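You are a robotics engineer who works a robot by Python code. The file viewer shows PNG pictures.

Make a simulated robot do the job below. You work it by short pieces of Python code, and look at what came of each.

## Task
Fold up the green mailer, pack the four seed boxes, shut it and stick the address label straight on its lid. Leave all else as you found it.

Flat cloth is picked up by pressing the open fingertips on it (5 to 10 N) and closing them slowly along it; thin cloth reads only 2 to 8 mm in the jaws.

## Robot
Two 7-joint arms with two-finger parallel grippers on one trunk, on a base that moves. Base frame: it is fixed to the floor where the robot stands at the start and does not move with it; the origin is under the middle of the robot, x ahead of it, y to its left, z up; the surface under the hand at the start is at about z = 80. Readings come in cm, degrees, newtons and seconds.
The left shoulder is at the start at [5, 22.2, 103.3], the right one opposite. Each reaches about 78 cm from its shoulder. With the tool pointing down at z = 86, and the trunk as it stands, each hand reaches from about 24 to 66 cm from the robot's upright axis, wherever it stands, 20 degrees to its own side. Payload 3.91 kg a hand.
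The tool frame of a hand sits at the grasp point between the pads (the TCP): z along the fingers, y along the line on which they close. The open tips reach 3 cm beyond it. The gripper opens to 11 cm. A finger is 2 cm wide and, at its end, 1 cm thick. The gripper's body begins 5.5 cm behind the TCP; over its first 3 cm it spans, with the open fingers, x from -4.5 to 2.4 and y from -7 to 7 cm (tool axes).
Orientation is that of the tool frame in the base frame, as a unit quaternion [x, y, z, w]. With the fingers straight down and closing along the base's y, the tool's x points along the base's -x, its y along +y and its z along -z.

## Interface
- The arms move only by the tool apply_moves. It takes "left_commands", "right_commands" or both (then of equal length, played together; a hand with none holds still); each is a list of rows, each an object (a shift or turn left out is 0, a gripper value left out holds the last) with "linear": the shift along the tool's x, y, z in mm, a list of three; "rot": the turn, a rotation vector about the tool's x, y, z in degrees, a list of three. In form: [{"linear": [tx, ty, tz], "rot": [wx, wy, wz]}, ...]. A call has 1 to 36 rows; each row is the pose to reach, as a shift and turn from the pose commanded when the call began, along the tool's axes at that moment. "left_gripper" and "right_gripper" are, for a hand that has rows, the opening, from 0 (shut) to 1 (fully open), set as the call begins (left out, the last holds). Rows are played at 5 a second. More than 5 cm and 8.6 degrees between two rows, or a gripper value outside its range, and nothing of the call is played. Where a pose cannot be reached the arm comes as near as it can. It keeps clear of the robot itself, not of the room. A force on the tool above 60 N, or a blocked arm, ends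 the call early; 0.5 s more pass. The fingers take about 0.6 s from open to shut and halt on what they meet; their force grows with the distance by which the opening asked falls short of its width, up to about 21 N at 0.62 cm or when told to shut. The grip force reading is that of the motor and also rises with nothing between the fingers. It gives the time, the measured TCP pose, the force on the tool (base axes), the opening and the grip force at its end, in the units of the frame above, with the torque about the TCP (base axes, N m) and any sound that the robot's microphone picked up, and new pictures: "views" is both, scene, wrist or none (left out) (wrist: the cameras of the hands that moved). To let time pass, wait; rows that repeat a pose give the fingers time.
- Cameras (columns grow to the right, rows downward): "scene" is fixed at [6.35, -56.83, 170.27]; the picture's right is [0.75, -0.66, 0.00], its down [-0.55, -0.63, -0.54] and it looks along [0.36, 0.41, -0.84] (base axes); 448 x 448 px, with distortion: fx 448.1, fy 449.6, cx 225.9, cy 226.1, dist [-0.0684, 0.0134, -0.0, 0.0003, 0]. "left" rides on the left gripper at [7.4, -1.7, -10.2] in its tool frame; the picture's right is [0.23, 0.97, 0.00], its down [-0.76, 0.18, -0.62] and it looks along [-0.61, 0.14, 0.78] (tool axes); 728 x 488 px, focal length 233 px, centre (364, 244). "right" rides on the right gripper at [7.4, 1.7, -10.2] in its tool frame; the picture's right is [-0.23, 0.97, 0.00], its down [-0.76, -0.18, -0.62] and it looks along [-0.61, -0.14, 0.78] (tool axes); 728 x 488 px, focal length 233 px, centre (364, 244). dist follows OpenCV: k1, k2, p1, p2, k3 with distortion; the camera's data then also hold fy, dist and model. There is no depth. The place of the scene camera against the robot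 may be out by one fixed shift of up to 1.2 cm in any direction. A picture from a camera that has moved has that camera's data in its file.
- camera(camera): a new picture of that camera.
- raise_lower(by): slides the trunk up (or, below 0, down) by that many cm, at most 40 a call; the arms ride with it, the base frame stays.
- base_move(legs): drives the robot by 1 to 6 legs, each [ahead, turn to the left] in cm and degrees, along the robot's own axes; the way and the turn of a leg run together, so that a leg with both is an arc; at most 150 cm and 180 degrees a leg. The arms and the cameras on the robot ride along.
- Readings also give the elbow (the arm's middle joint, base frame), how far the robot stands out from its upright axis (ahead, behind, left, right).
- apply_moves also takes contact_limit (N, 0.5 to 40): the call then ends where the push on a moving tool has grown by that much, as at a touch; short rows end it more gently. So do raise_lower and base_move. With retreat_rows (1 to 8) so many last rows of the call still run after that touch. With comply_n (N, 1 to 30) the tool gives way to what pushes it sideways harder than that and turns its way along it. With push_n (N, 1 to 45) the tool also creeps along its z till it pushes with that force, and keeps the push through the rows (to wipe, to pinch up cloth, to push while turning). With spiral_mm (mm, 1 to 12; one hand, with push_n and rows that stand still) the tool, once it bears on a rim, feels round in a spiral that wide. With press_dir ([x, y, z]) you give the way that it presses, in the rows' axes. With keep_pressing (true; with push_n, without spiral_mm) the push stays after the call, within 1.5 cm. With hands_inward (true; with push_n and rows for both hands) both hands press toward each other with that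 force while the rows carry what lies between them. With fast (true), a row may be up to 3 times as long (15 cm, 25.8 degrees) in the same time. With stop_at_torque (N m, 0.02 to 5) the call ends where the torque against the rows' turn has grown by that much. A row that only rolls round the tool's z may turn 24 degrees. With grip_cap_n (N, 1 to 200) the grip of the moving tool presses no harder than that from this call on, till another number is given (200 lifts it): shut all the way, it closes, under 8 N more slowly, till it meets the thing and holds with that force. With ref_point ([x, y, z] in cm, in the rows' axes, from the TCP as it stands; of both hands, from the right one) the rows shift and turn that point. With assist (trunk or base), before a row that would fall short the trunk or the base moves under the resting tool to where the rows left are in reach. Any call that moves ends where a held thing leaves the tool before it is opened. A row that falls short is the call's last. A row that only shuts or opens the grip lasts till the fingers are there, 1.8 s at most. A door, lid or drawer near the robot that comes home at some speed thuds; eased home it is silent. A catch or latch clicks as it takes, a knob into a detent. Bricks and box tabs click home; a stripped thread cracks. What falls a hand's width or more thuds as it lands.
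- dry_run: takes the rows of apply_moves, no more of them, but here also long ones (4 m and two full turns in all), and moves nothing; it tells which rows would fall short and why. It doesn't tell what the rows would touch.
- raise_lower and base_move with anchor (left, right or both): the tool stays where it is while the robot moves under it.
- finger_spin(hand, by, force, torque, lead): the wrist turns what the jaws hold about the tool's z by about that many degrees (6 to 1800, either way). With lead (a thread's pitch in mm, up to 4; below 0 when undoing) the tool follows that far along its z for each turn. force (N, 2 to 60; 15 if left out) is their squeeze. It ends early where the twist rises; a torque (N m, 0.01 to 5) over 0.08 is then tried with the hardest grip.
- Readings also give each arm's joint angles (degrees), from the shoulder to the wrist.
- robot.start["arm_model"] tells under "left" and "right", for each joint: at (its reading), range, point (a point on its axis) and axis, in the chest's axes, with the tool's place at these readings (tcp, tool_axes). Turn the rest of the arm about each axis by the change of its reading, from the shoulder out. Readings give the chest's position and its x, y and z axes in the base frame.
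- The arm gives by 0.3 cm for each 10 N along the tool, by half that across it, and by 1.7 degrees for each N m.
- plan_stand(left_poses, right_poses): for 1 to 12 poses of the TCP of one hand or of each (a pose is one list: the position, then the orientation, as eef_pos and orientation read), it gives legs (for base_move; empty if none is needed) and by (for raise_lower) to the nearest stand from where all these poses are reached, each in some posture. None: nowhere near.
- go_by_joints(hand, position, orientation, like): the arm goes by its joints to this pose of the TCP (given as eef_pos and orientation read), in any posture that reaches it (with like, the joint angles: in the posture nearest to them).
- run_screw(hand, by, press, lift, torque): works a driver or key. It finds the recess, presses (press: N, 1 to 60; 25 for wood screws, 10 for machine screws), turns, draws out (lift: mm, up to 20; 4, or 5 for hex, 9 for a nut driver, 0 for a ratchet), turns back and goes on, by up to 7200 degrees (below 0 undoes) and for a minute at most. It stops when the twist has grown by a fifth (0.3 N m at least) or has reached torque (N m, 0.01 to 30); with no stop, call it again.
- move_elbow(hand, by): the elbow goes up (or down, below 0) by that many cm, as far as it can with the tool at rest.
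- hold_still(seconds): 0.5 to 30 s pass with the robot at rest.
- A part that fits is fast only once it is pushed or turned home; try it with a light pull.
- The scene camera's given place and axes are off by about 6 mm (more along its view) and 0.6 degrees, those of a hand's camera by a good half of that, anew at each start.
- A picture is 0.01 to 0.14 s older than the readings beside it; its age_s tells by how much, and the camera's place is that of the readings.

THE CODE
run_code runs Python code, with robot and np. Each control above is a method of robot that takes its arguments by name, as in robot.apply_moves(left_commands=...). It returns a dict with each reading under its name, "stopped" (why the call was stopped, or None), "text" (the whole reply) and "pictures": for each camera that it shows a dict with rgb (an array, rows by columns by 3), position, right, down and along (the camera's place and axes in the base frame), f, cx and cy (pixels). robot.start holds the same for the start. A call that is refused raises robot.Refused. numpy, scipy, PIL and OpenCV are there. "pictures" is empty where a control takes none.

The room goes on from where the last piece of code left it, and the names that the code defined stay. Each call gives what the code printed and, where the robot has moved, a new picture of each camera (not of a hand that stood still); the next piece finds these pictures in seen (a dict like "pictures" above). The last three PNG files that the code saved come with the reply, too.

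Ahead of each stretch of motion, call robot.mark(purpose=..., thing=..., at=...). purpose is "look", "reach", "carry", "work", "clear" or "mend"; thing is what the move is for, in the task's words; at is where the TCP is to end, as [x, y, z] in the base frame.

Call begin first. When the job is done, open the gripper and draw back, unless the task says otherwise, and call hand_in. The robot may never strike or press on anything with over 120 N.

Request:
begin()

```text
The code runs in /workdir/runs/start0.
clock: 0.0
left_eef_pos: [49.16, 7.2, 105.76]
left_orientation: [-0.001, 1.0, -0.001, 0.001]
left_wrist_force: [-0.1, -0.1, 0.0]
left_wrist_torque: [0.02, 0.0, -0.01]
left_gripper_width: 10.99
left_grasp_force: 0.0
left_joint angles: [110.4, 14.8, -80.1, 65.9, -77.2, 111.4, -124.7]
left_elbow: [32.01, 27.81, 113.78]
right_eef_pos: [34.87, -20.46, 98.51]
right_orientation: [0.0, 1.0, 0.0, 0.0]
right_wrist_force: [0.3, 0.0, 0.6]
right_wrist_torque: [0.0, 0.01, 0.0]
right_gripper_width: 11.0
right_grasp_force: 0.1
right_joint angles: [91.5, 51.2, -61.4, 119.2, 106.4, -115.2, 71.9]
right_elbow: [25.02, -44.05, 105.14]
trunk travel left (down, up): [-27.5, 20.7]
robot x, y, heading: [-0.26, -0.24, 0.1]
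stands out: [53.8, 29.3, 34.7, 51.2]
chest position: [-0.03, 0.11, 103.19]
chest axes: [[1.0, 0.0, 0.0], [0.0, 1.0, 0.0], [0.0, 0.0, 1.0]]
at 0 s; pictures: scene, right, left
```

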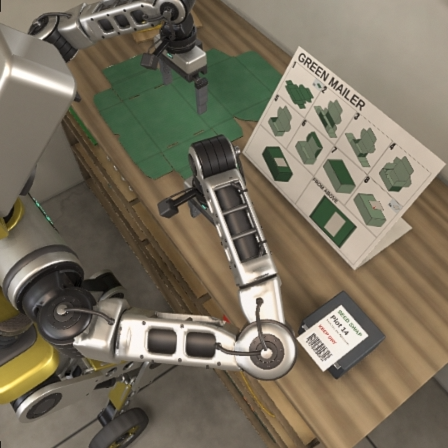

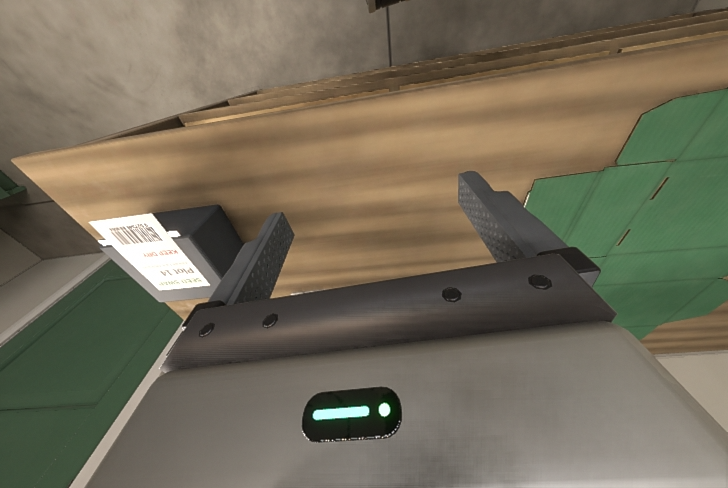

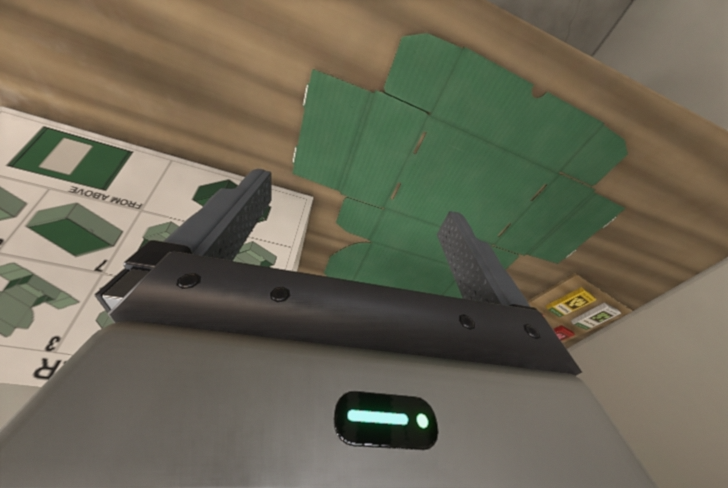

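```python
from PIL import Image
import cv2, json
print(robot.start.keys())
for k,v in robot.start.items():
    if k not in('pictures','text'): print(k,v)
P=robot.start['pictures']
for k,v in P.items():
    print(k,{a:b for a,b in v.items() if a!='rgb'})
def up(rgb,name,box=None,s=3):
    im=Image.fromarray(np.asarray(rgb).astype('uint8'))
    if box: im=im.crop(box)
    im=im.resize((int(im.width*s),int(im.height*s)),Image.LANCZOS); im.save(name)
up(P['scene']['rgb'],'a.png',(235,35,448,280),5)
up(P['scene']['rgb'],'b.png',(60,0,310,200),5)
up(P['left']['rgb'],'c.png',(270,10,670,350),3.5)
```

```text
dict_keys(['stopped', 'text', 'clock', 'left_eef_pos', 'left_orientation', 'left_wrist_force', 'left_wrist_torque', 'left_gripper_width', 'left_grasp_force', 'left_joint angles', 'left_elbow', 'right_eef_pos', 'right_orientation', 'right_wrist_force', 'right_wrist_torque', 'right_gripper_width', 'right_grasp_force', 'right_joint angles', 'right_elbow', 'trunk travel left (down, up)', 'robot x, y, heading', 'stands out', 'chest position', 'chest axes', 'pictures', 'arm_model'])
stopped None
clock 0.0
left_eef_pos [49.16, 7.2, 105.76]
left_orientation [-0.001, 1.0, -0.001, 0.001]
left_wrist_force [-0.1, -0.1, 0.0]
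left_wrist_torque [0.02, 0.0, -0.01]
left_gripper_width 10.99
left_grasp_force 0.0
left_joint angles [110.4, 14.8, -80.1, 65.9, -77.2, 111.4, -124.7]
left_elbow [32.01, 27.81, 113.78]
right_eef_pos [34.87, -20.46, 98.51]
right_orientation [0.0, 1.0, 0.0, 0.0]
right_wrist_force [0.3, 0.0, 0.6]
right_wrist_torque [0.0, 0.01, 0.0]
right_gripper_width 11.0
right_grasp_force 0.1
right_joint angles [91.5, 51.2, -61.4, 119.2, 106.4, -115.2, 71.9]
right_elbow [25.02, -44.05, 105.14]
trunk travel left (down, up) [-27.5, 20.7]
robot x, y, heading [-0.26, -0.24, 0.1]
stands out [53.8, 29.3, 34.7, 51.2]
chest position [-0.03, 0.11, 103.19]
chest axes [[1.0, 0.0, 0.0], [0.0, 1.0, 0.0], [0.0, 0.0, 1.0]]
arm_model {'left': {'at': [110.41, 14.78, -80.08, 65.9, -77.21, 111.41, -124.7], 'range': [[-66.0, 170.0], [-23.0, 147.0], [-147.0, 147.0], [2.0, 144.0], [-164.0, 164.0], [-115.0, 115.0], [-172.0, 172.0]], 'point': [[5.0, 15.78, 0.0], [5.0, 22.22, 0.0], [13.09, 24.5, 3.01], [32.32, 27.91, 10.53], [38.72, 22.1, 14.31], [49.1, 7.12, 21.46], [49.1, 7.12, 15.96]], 'axis': [[0.0, -1.0, 0.0], [-0.3487, 0.0, 0.9372], [-0.9062, -0.2552, -0.3372], [0.3847, -0.1666, -0.9079], [-0.5302, 0.7653, -0.3651], [0.822, 0.5695, 0.0001], [-0.0001, 0.0, 1.0]], 'slides': [False, False, False, False, False, False, False], 'tcp': [49.1, 7.12, 2.46], 'tool_axes': [[-1.0, -0.0003, -0.0001], [-0.0003, 1.0, 0.0], [0.0001, 0.0, -1.0]]}, 'right': {'at': [91.48, 51.2, -61.43, 119.24, 106.42, -115.16, 71.92], 'range': [[-66.0, 170.0], [-23.0, 147.0], [-147.0, 147.0], [2.0, 144.0], [-164.0, 164.0], [-115.0, 115.0], [-172.0, 172.0]], 'point': [[5.0, -15.78, 0.0], [5.0, -22.22, 0.0], [10.59, -29.18, 0.14], [24.98, -44.32, 1.47], [29.32, -37.21, 5.9], [34.81, -20.35, 14.21], [34.81, -20.35, 8.71]], 'axis': [[0.0, -1.0, 0.0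], [0.0258, 0.0, -0.9997], [0.6264, -0.7794, 0.0162], [-0.3952, -0.2996, 0.8684], [0.2804, 0.8608, 0.4246], [0.9508, -0.3098, 0.0003], [0.0001, -0.0007, -1.0]], 'slides': [False, False, False, False, False, False, False], 'tcp': [34.81, -20.36, -4.79], 'tool_axes': [[-1.0, -0.0005, -0.0001], [-0.0005, 1.0, -0.0007], [0.0001, -0.0007, -1.0]]}}
scene {'position': array([  6.35, -56.83, 170.27]), 'right': array([ 0.7505, -0.6609,  0.    ]), 'down': array([-0.5542, -0.6293, -0.5448]), 'along': array([ 0.3601,  0.4089, -0.8386]), 'f': 448.1, 'cx': 225.9, 'cy': 226.1, 'fy': 449.6, 'dist': array([-0.0684,  0.0134, -0.    ,  0.0003,  0.    ]), 'model': 'radial', 'age_s': 0.033}
right {'position': array([ 27.34, -18.62, 108.6 ]), 'right': array([2.278e-01, 9.737e-01, 9.000e-04]), 'down': array([ 0.7609, -0.1787,  0.6239]), 'along': array([ 0.6076, -0.1414, -0.7815]), 'f': 233.3, 'cx': 364.0, 'cy': 244.0, 'age_s': 0.048}
left {'position': array([ 41.79,   5.41, 115.79]), 'right': array([-2.287e-01,  9.735e-01,  5.000e-04]), 'down': array([0.7611, 0.1784, 0.6237]), 'along': array([ 0.607 ,  0.143 , -0.7817]), 'f': 233.3, 'cx': 364.0, 'cy': 244.0, 'age_s': 0.034}
at 0 s; pictures: a.png, b.png, c.png
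```

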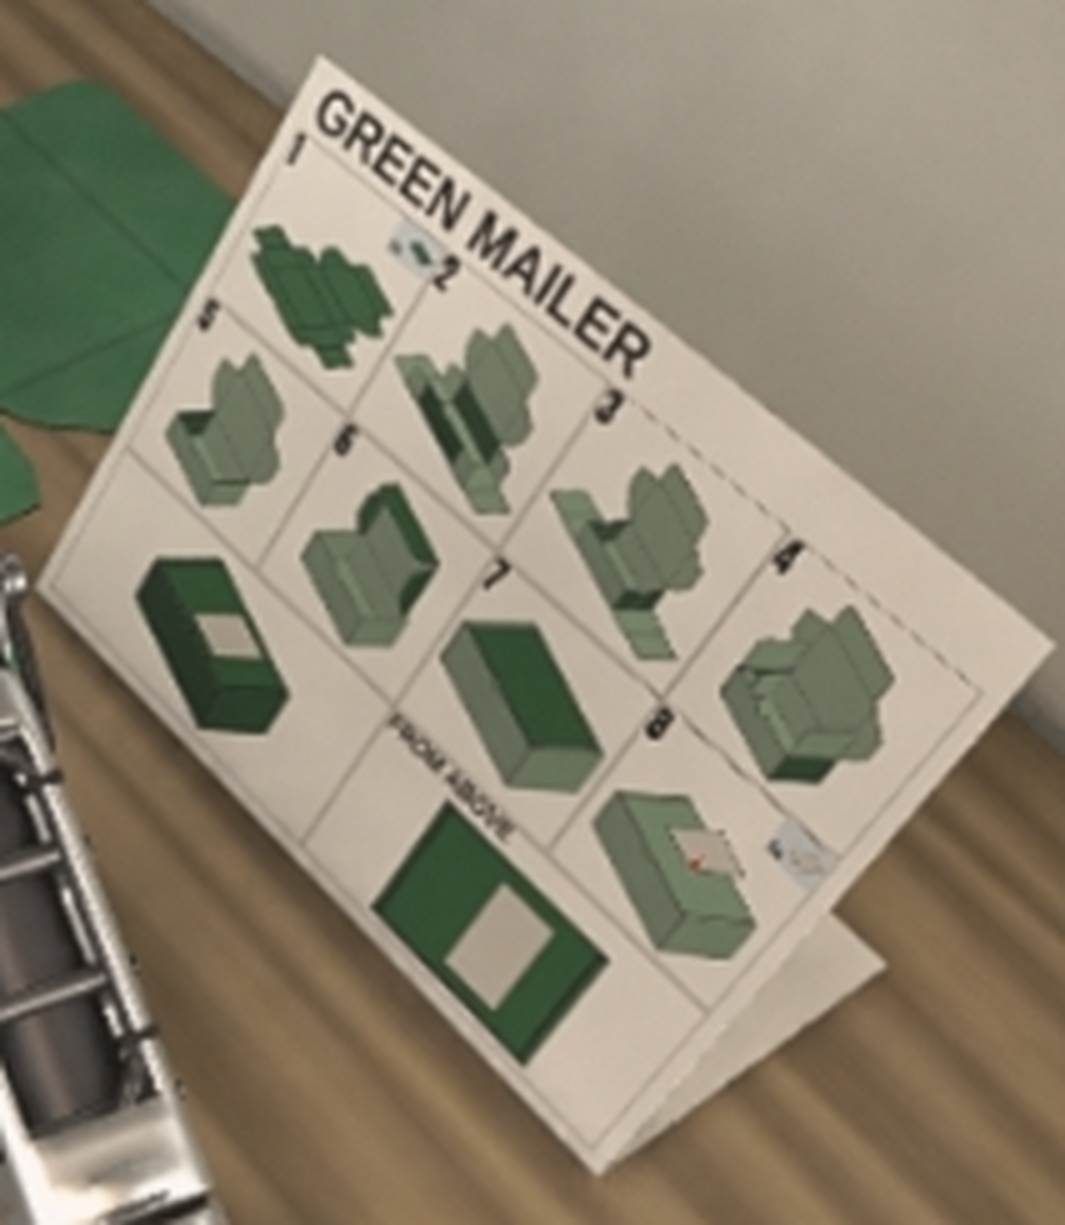

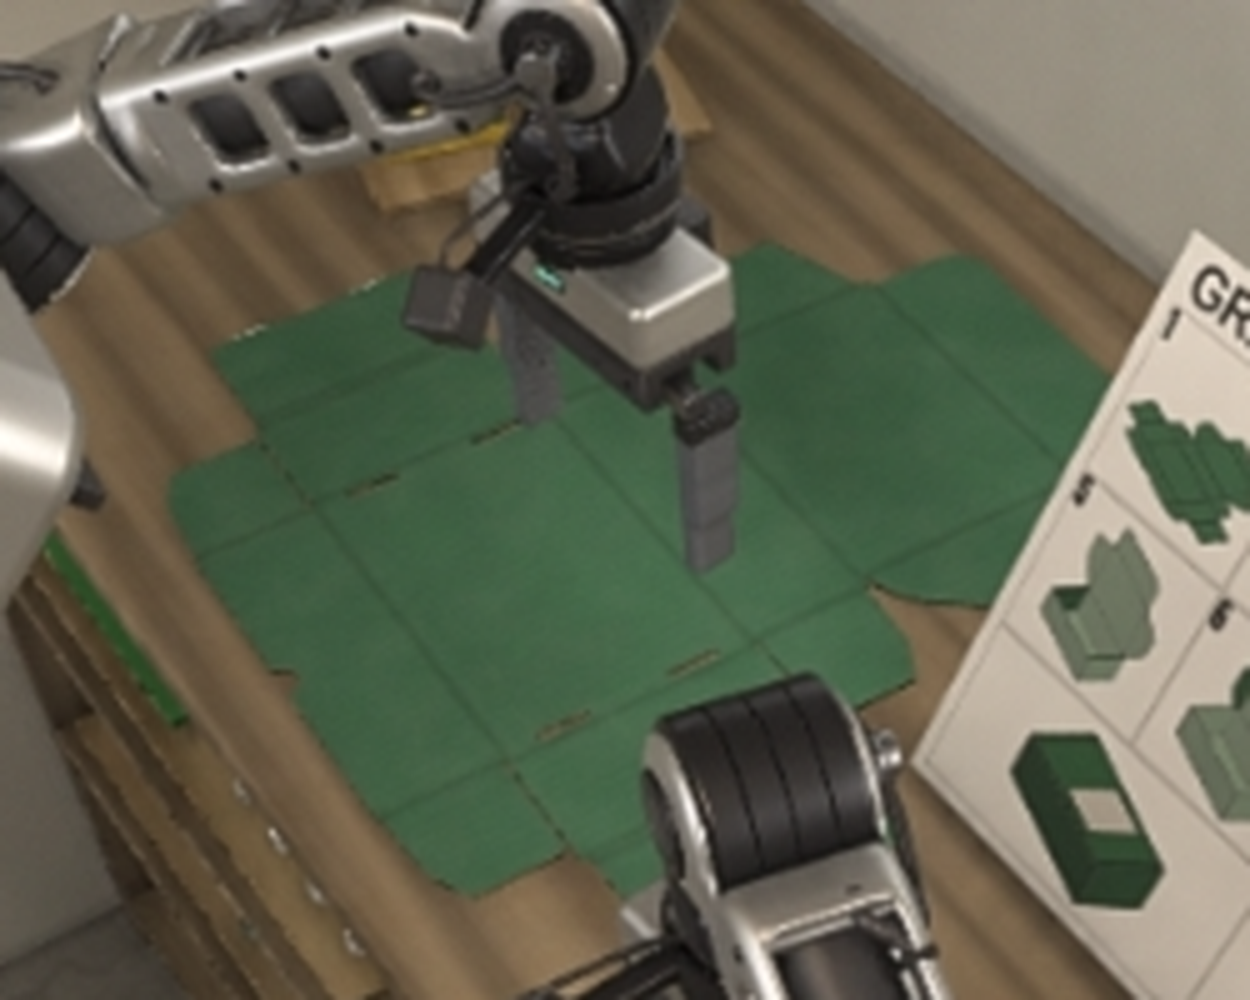

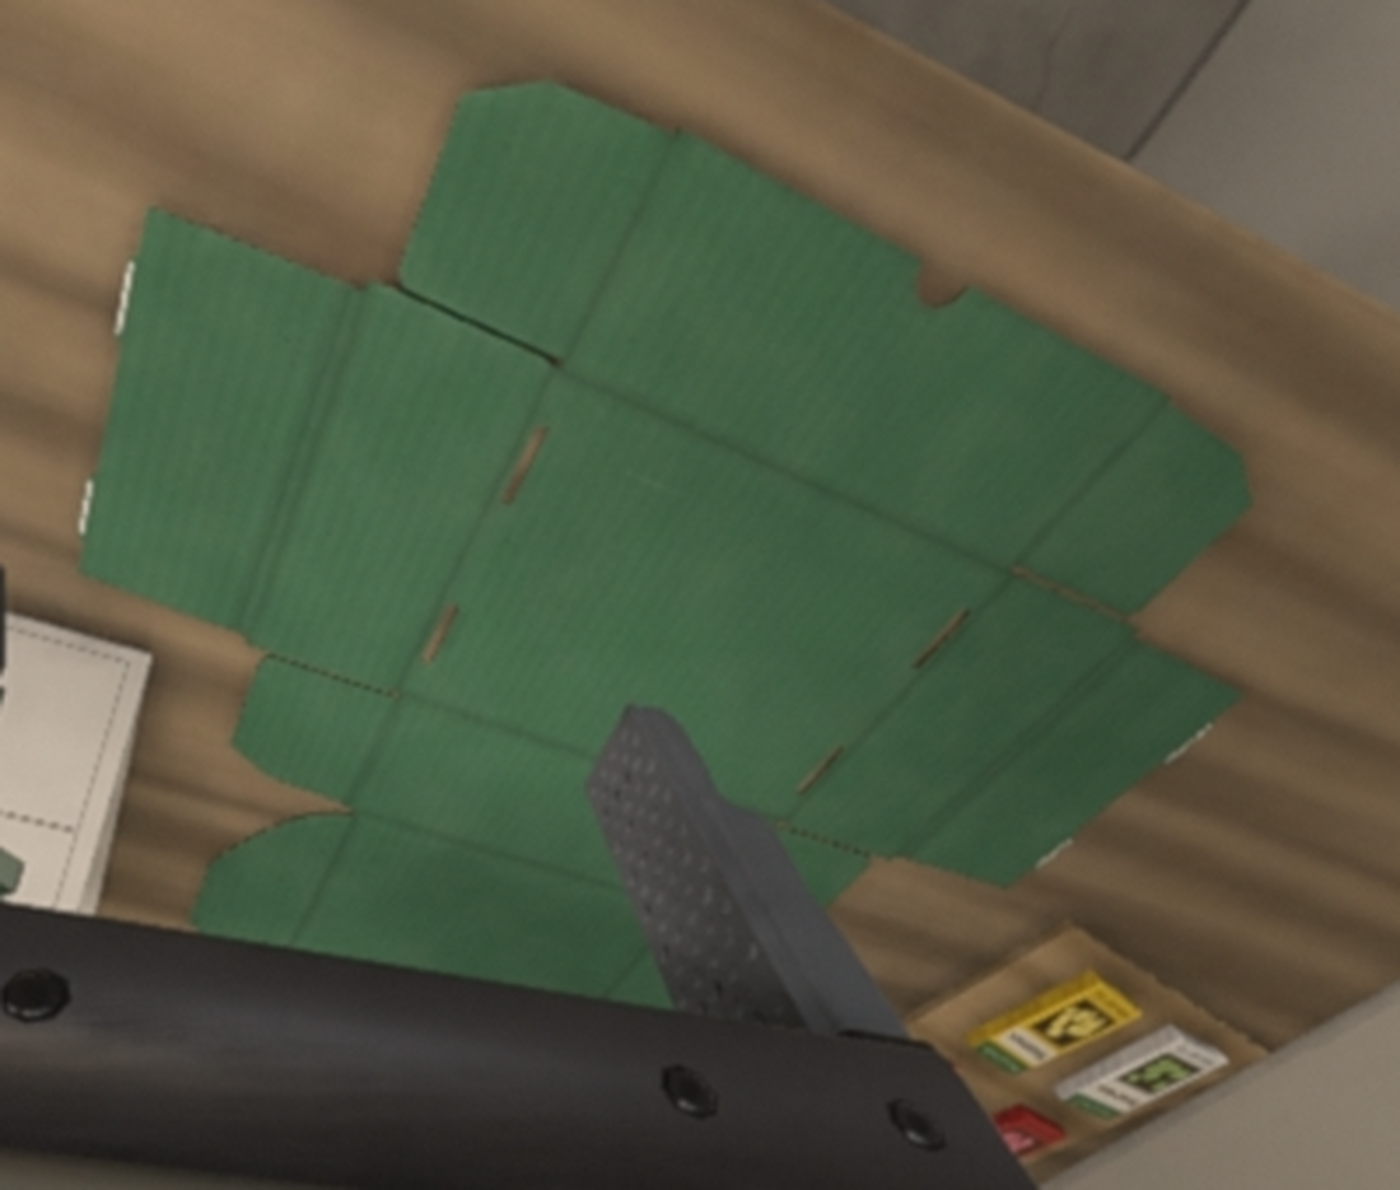

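```python
from scipy.spatial.transform import Rotation as R
from PIL import ImageDraw
def proj(c,X):
    X=np.asarray(X,float); d=X-np.asarray(c['position'])
    x=d@np.asarray(c['right']); y=d@np.asarray(c['down']); z=d@np.asarray(c['along'])
    x=x/z;y=y/z
    if 'dist' in c and c['dist'] is not None:
        k1,k2,p1,p2,k3=c['dist']; r2=x*x+y*y; g=1+k1*r2+k2*r2*r2+k3*r2**3
        x,y=x*g+2*p1*x*y+p2*(r2+2*x*x), y*g+p1*(r2+2*y*y)+2*p2*x*y
    u=c['f']*x+c['cx']; v=c.get('fy',c['f'])*y+c['cy']
    u=np.where(z>0,u,-1e4)
    return np.stack([u,v],-1)
def ray(c,u,v):
    x=(u-c['cx'])/c['f']; y=(v-c['cy'])/c.get('fy',c['f'])
    if 'dist' in c and c['dist'] is not None:
        p=cv2.undistortPoints(np.array([[[x,y]]],float),np.eye(3),np.array(c['dist'],float))[0,0]; x,y=p
    d=x*np.asarray(c['right'])+y*np.asarray(c['down'])+np.asarray(c['along'])
    return d/np.linalg.norm(d)
def hit(c,u,v,z=80.):
    d=ray(c,u,v); p=np.asarray(c['position']); return p+d*(z-p[2])/d[2]
def tri(obs):
    A=np.zeros((3,3));b=np.zeros(3)
    for c,u,v in obs:
        d=ray(c,u,v);M=np.eye(3)-np.outer(d,d);A+=M;b+=M@np.asarray(c['position'])
    X=np.linalg.solve(A,b); return X,[np.round(proj(c,X)-[u,v],1) for c,u,v in obs]
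def ortho(c,name,xr,yr,z=80.,s=20,grid=5,ret=False):
    # picture up = +x, picture left = +y
    xs=np.arange(xr[1],xr[0],-1/s); ys=np.arange(yr[1],yr[0],-1/s)
    Y,X=np.meshgrid(ys,xs); uv=proj(c,np.stack([X,Y,np.full_like(X,z)],-1)).astype('float32')
    im=cv2.remap(np.asarray(c['rgb']).astype('uint8'),uv[...,0],uv[...,1],cv2.INTER_CUBIC)
    if ret: return im
    im=Image.fromarray(im); d=ImageDraw.Draw(im,'RGBA')
    if grid:
        for x in np.arange(np.ceil(xr[0]/grid)*grid,xr[1],grid):
            r=(xr[1]-x)*s; d.line([(0,r),(im.width,r)],fill=(255,255,255,60)); d.text((2,r),f'{x:g}',fill=(255,255,0))
        for y in np.arange(np.ceil(yr[0]/grid)*grid,yr[1],grid):
            r=(yr[1]-y)*s; d.line([(r,0),(r,im.height)],fill=(255,255,255,60)); d.text((r+2,2),f'{y:g}',fill=(255,255,0))
    im.save(name)
ortho(P['scene'],'a.png',(20,90),(-20,60),s=15)
ortho(P['left'],'b.png',(20,90),(-20,60),s=15)
ortho(P['right'],'c.png',(15,90),(-70,40),s=12)
```

```text
at 0 s; pictures: a.png, b.png, c.png
```

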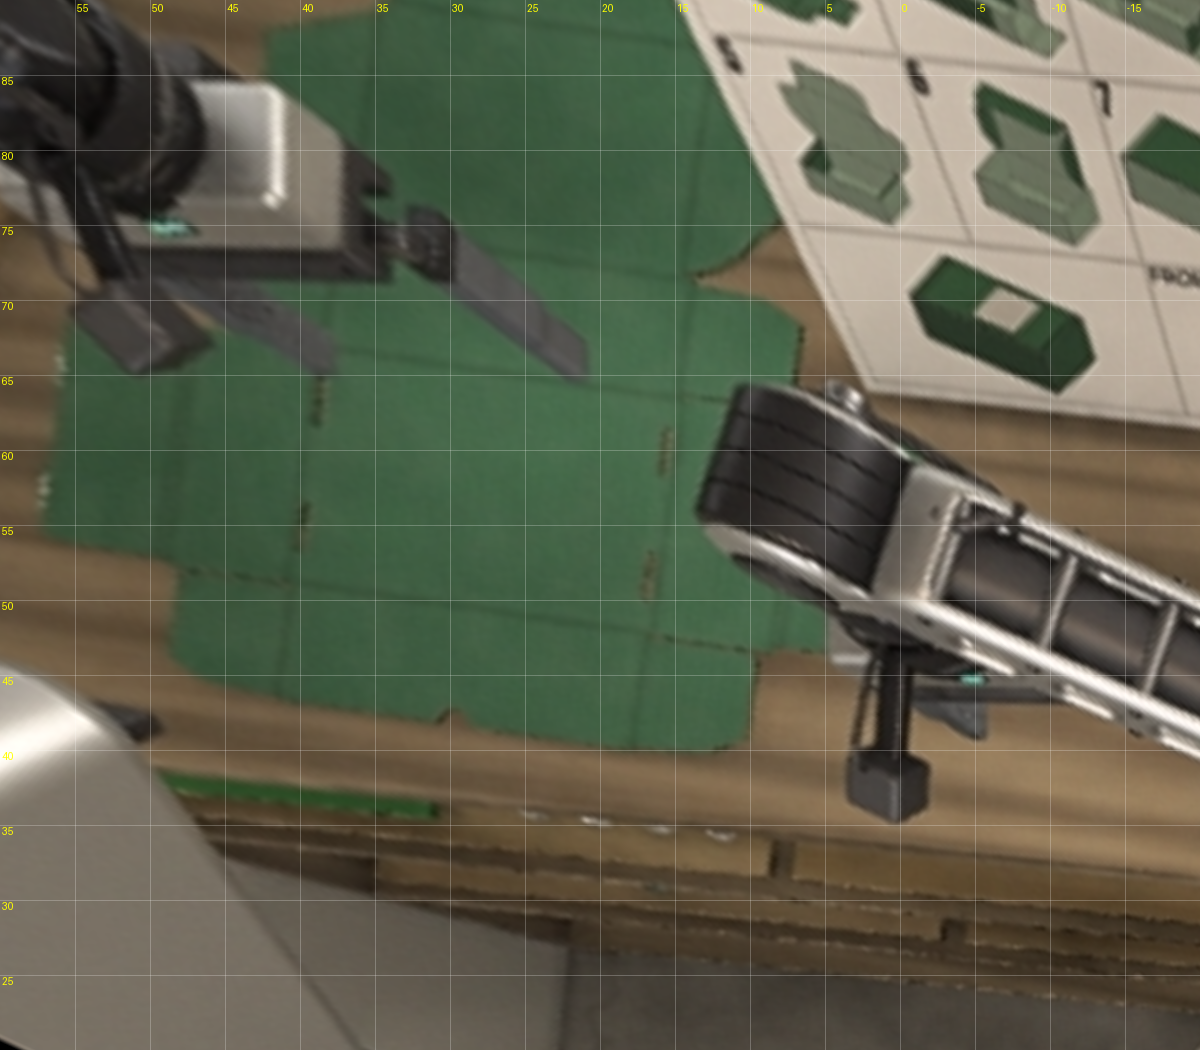

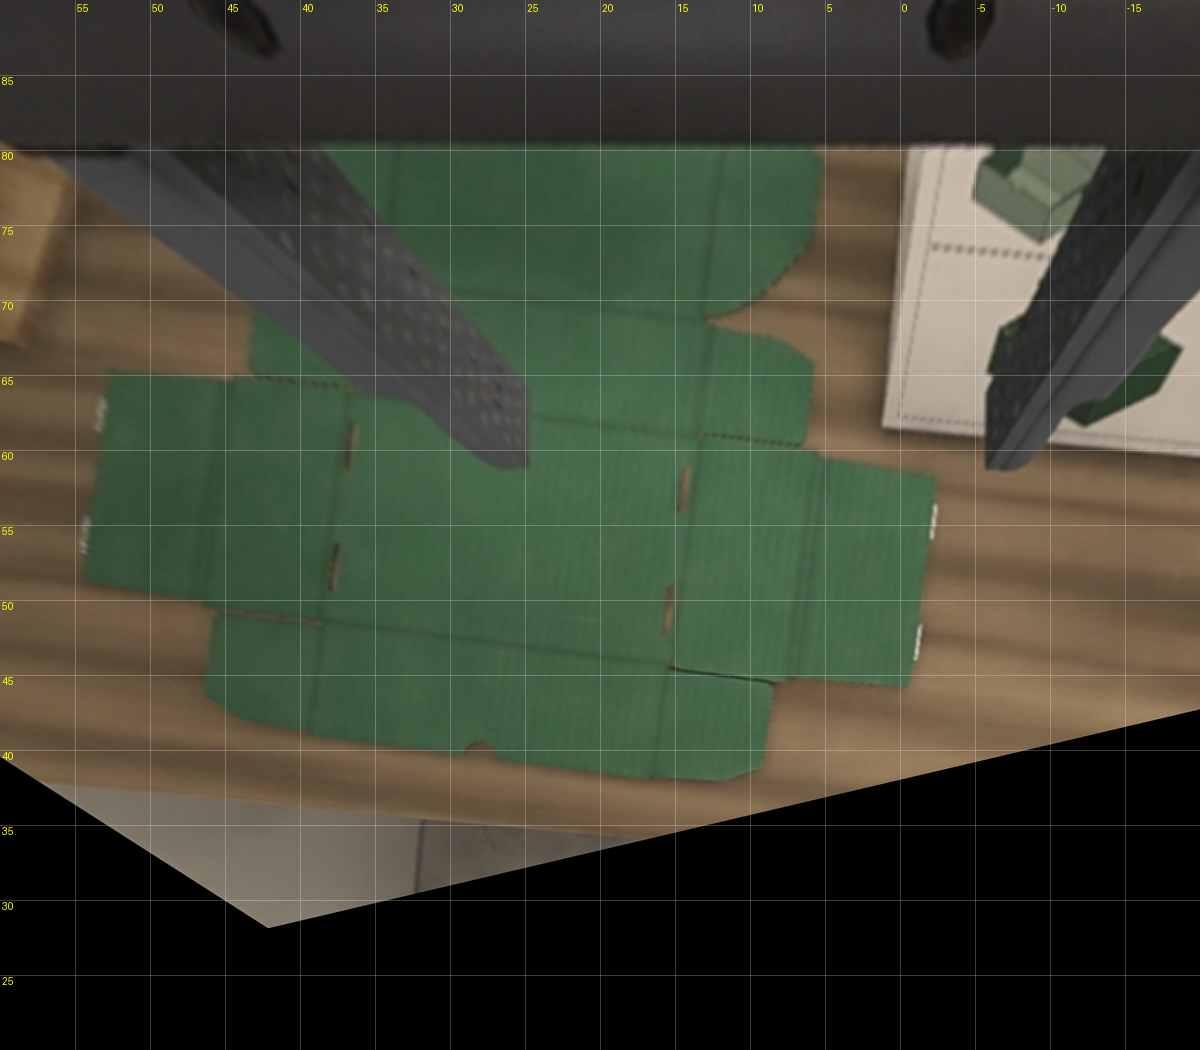

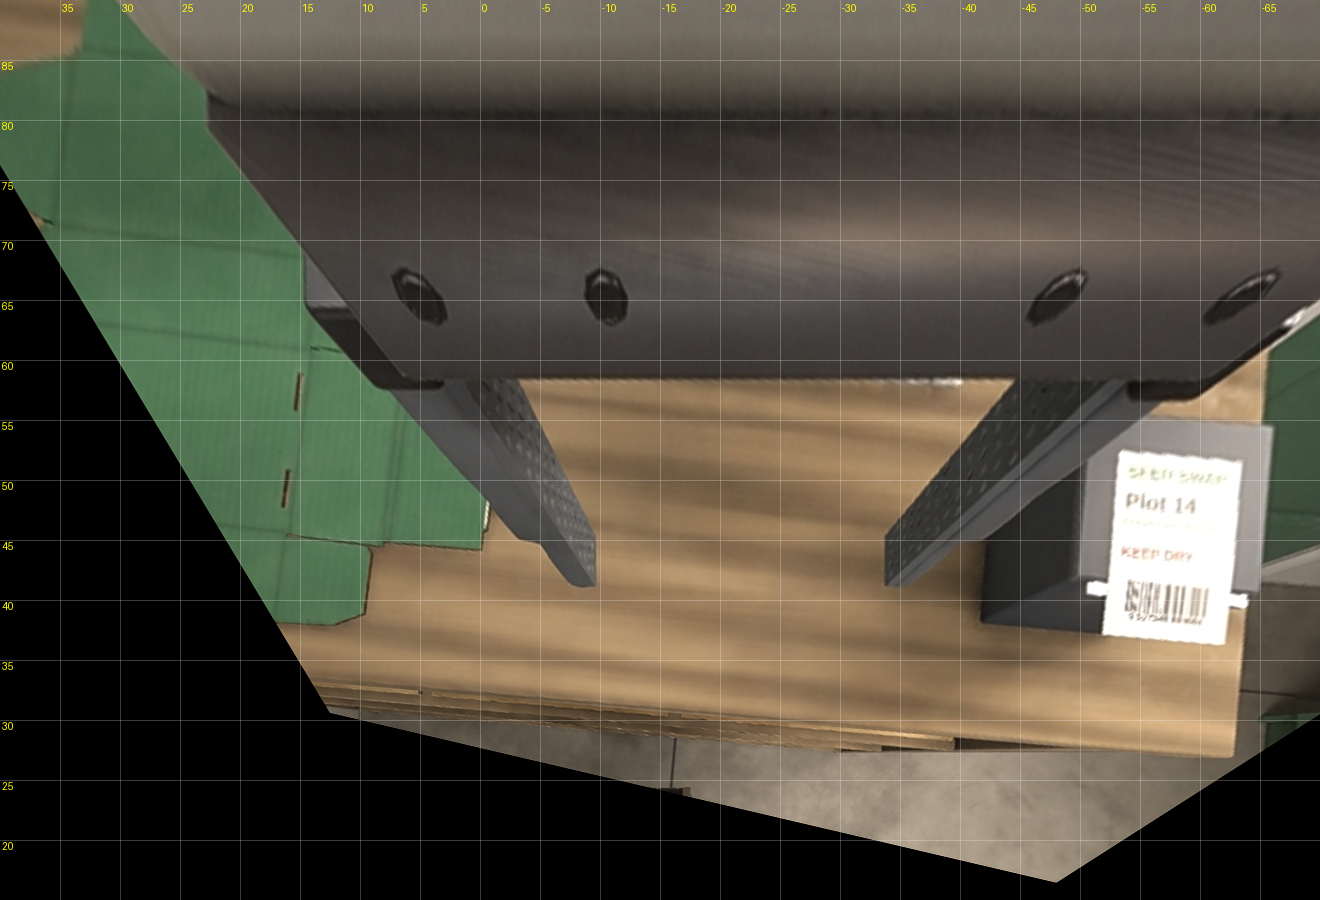

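```python
def zoom(c,name,box,s=5,step=10,pts=None,lines=None):
    im=Image.fromarray(np.asarray(c['rgb']).astype('uint8')).crop(box)
    im=im.resize((int(im.width*s),int(im.height*s)),Image.BICUBIC); d=ImageDraw.Draw(im,'RGBA')
    f=lambda u,v:((u+.5-box[0])*s,(v+.5-box[1])*s)
    if step:
        for u in range(-(-box[0]//step)*step,box[2],step):
            x=f(u,0)[0]; d.line([(x,0),(x,8)],fill=(255,255,0)); d.text((x+2,8),str(u),fill=(255,255,0))
        for v in range(-(-box[1]//step)*step,box[3],step):
            y=f(0,v)[1]; d.line([(0,y),(8,y)],fill=(255,255,0)); d.text((10,y-5),str(v),fill=(255,255,0))
    if pts is not None:
        for p in pts:
            x,y=f(*proj(c,p)); d.ellipse([x-3,y-3,x+3,y+3],outline=(255,0,0))
    if lines is not None:
        for L in lines:
            q=[f(*proj(c,p)) for p in L]
            if min(a[0] for a in q)>-5000: d.line(q,fill=(255,0,255,170),width=1)
    im.save(name)
zoom(P['right'],'a.png',(510,70,728,350),5)
zoom(P['left'],'b.png',(280,20,500,290),5)
zoom(P['scene'],'c.png',(0,150,448,448),3,20)
```

```text
at 0 s; pictures: a.png, b.png, c.png
```

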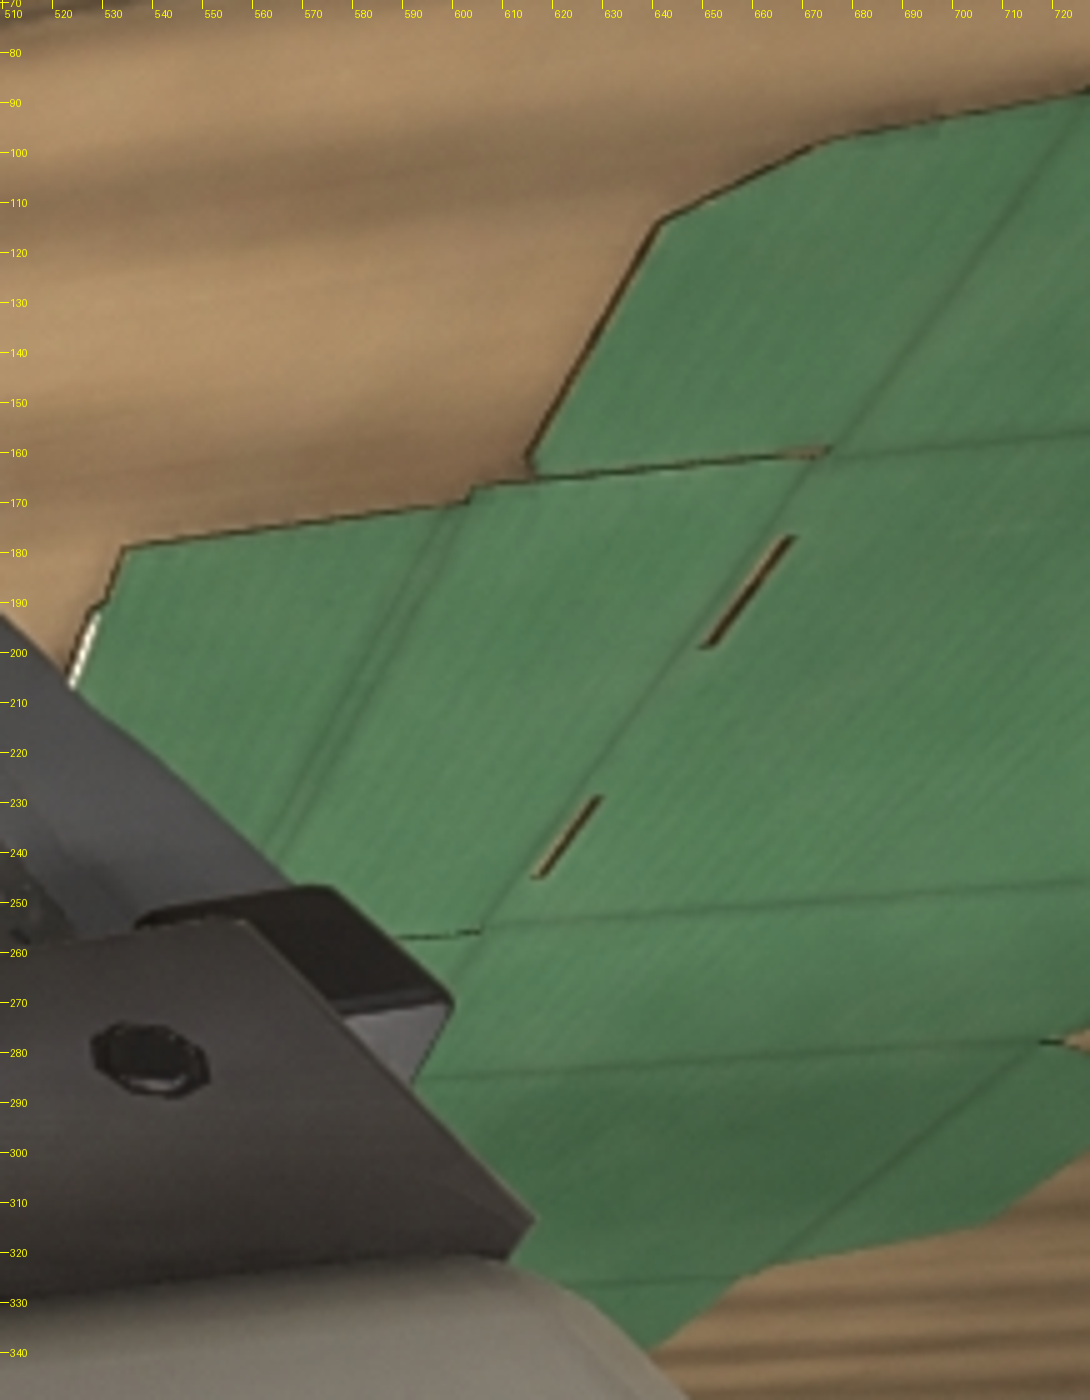

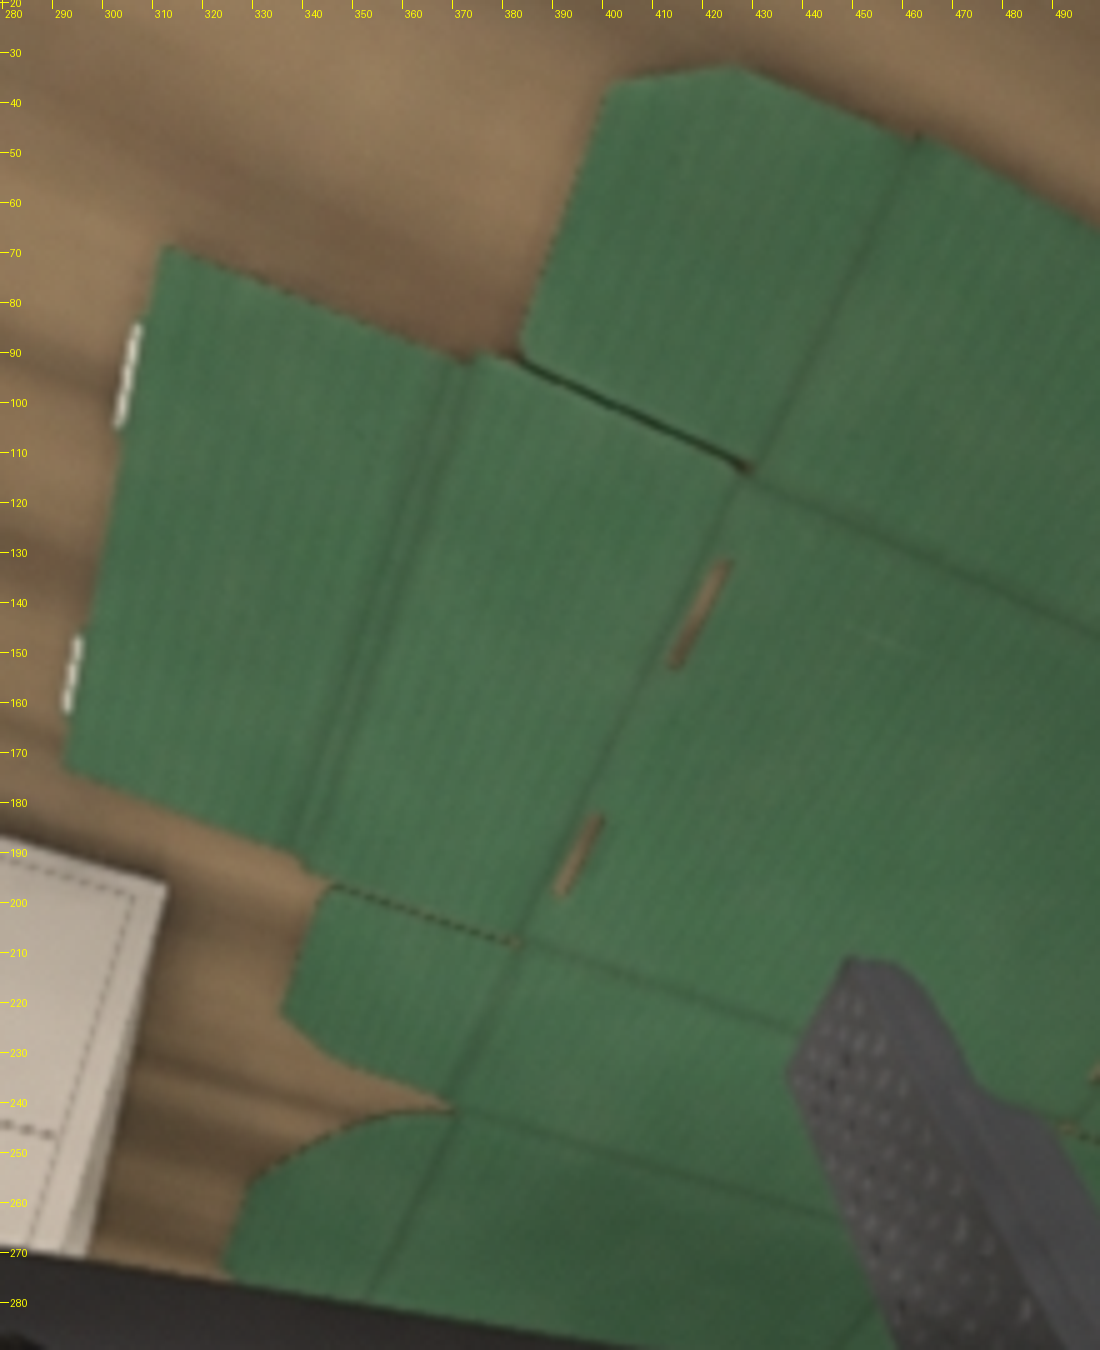

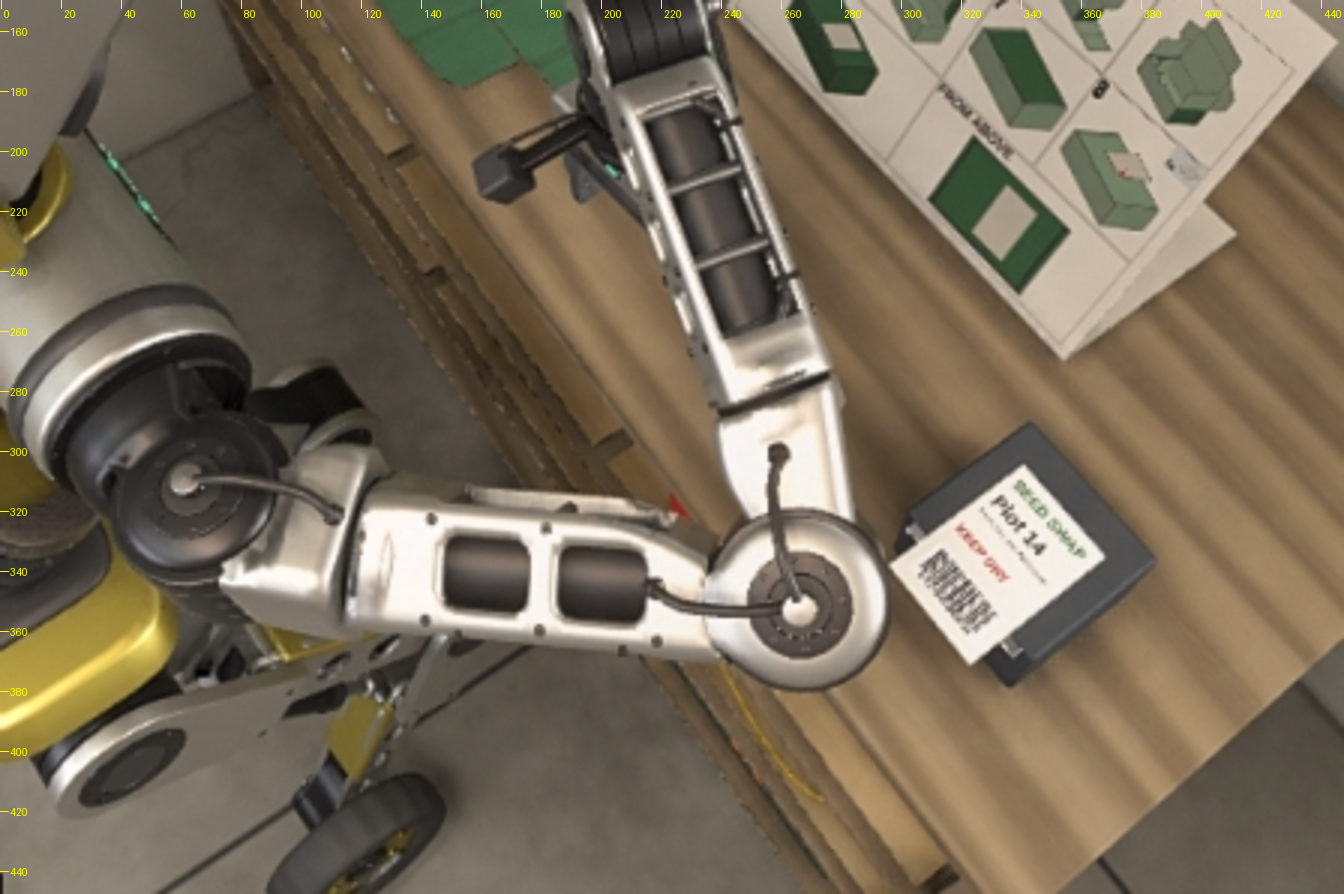

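```python
L,Rr,S=P['left'],P['right'],P['scene']
pts={'slot1a':((424.5,132),(667,177)),'slot1b':((413.8,153),(650.5,199)),'slot2a':((399,183),(628.5,229)),'slot2b':((391,199),(616.5,245)),
'baseFR':((429,114),(675,160.5)),'baseBR':((383,208.5),(606,255.5)),
'innerF':((312,68),(534.5,179)),'ridgeF':((374,90),(604.5,167.5)),'ridge2':((372.5,92.3),(603.5,170)),'earc1':((401,37),(642,114)),'earc2':((426,32),(675,98)),'earc3':((383,88.5),(616,161)),'earhinge':((463,47),(725.5,89)),'tab':((307,84),(529,192))}
for k,(a,b) in pts.items():
    X,e=tri([(L,*a),(Rr,*b)]); print(k,X.round(2),e)
# card
cs=[(235+320/5,35+55/5),(235+1056/5,35+645/5),(235+598/5,35+1175/5),(235+35/5,35+585/5)]
H=cv2.getPerspectiveTransform(np.float32(cs)-.5,np.float32([(0,0),(1400,0),(1400,1000),(0,1000)]))
Image.fromarray(cv2.warpPerspective(np.asarray(S['rgb']).astype('uint8'),H,(1400,1000),flags=cv2.INTER_LANCZOS4)).save('a.png')
zoom(L,'b.png',(0,100,320,390),4,20)
zoom(L,'c.png',(480,100,680,360),5,10)
```

```text
slot1a [47.55 15.62 80.54] [array([ 1.2, -1.2]), array([-1.8,  1.5])]
slot1b [50.59 15.18 80.56] [array([ 1.1, -1.1]), array([-1.5,  1.4])]
slot2a [55.49 14.57 80.58] [array([ 1.2, -1.2]), array([-1.4,  1.5])]
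slot2b [58.5  14.17 80.58] [array([ 1.1, -1.1]), array([-1.2,  1.3])]
baseFR [45.33 15.32 80.6 ] [array([ 1.2, -1.3]), array([-1.8,  1.5])]
baseBR [60.47 13.35 80.67] [array([ 1.1, -1.1]), array([-1.1,  1.4])]
innerF [44.04 -0.4  80.45] [array([ 0.7, -1. ]), array([-0.7,  1. ])]
ridgeF [44.41  7.5  80.56] [array([ 1.2, -1.5]), array([-1.5,  1.6])]
ridge2 [44.66  7.37 80.69] [array([ 1.3, -1.6]), array([-1.6,  1.7])]
earc1 [38.85  9.18 80.44] [array([ 1.3, -1.7]), array([-1.9,  1.8])]
earc2 [37.88 11.74 80.51] [array([ 0.9, -1.1]), array([-1.4,  1.2])]
earc3 [43.95  8.6  80.45] [array([ 1.6, -1.9]), array([-2. ,  2.1])]
earhinge [38.14 16.42 80.4 ] [array([ 0.6, -0.6]), array([-0.9,  0.7])]
tab [45.75 -0.81 80.59] [array([ 0.9, -1.2]), array([-0.8,  1.2])]
at 0 s; pictures: a.png, b.png, c.png
```

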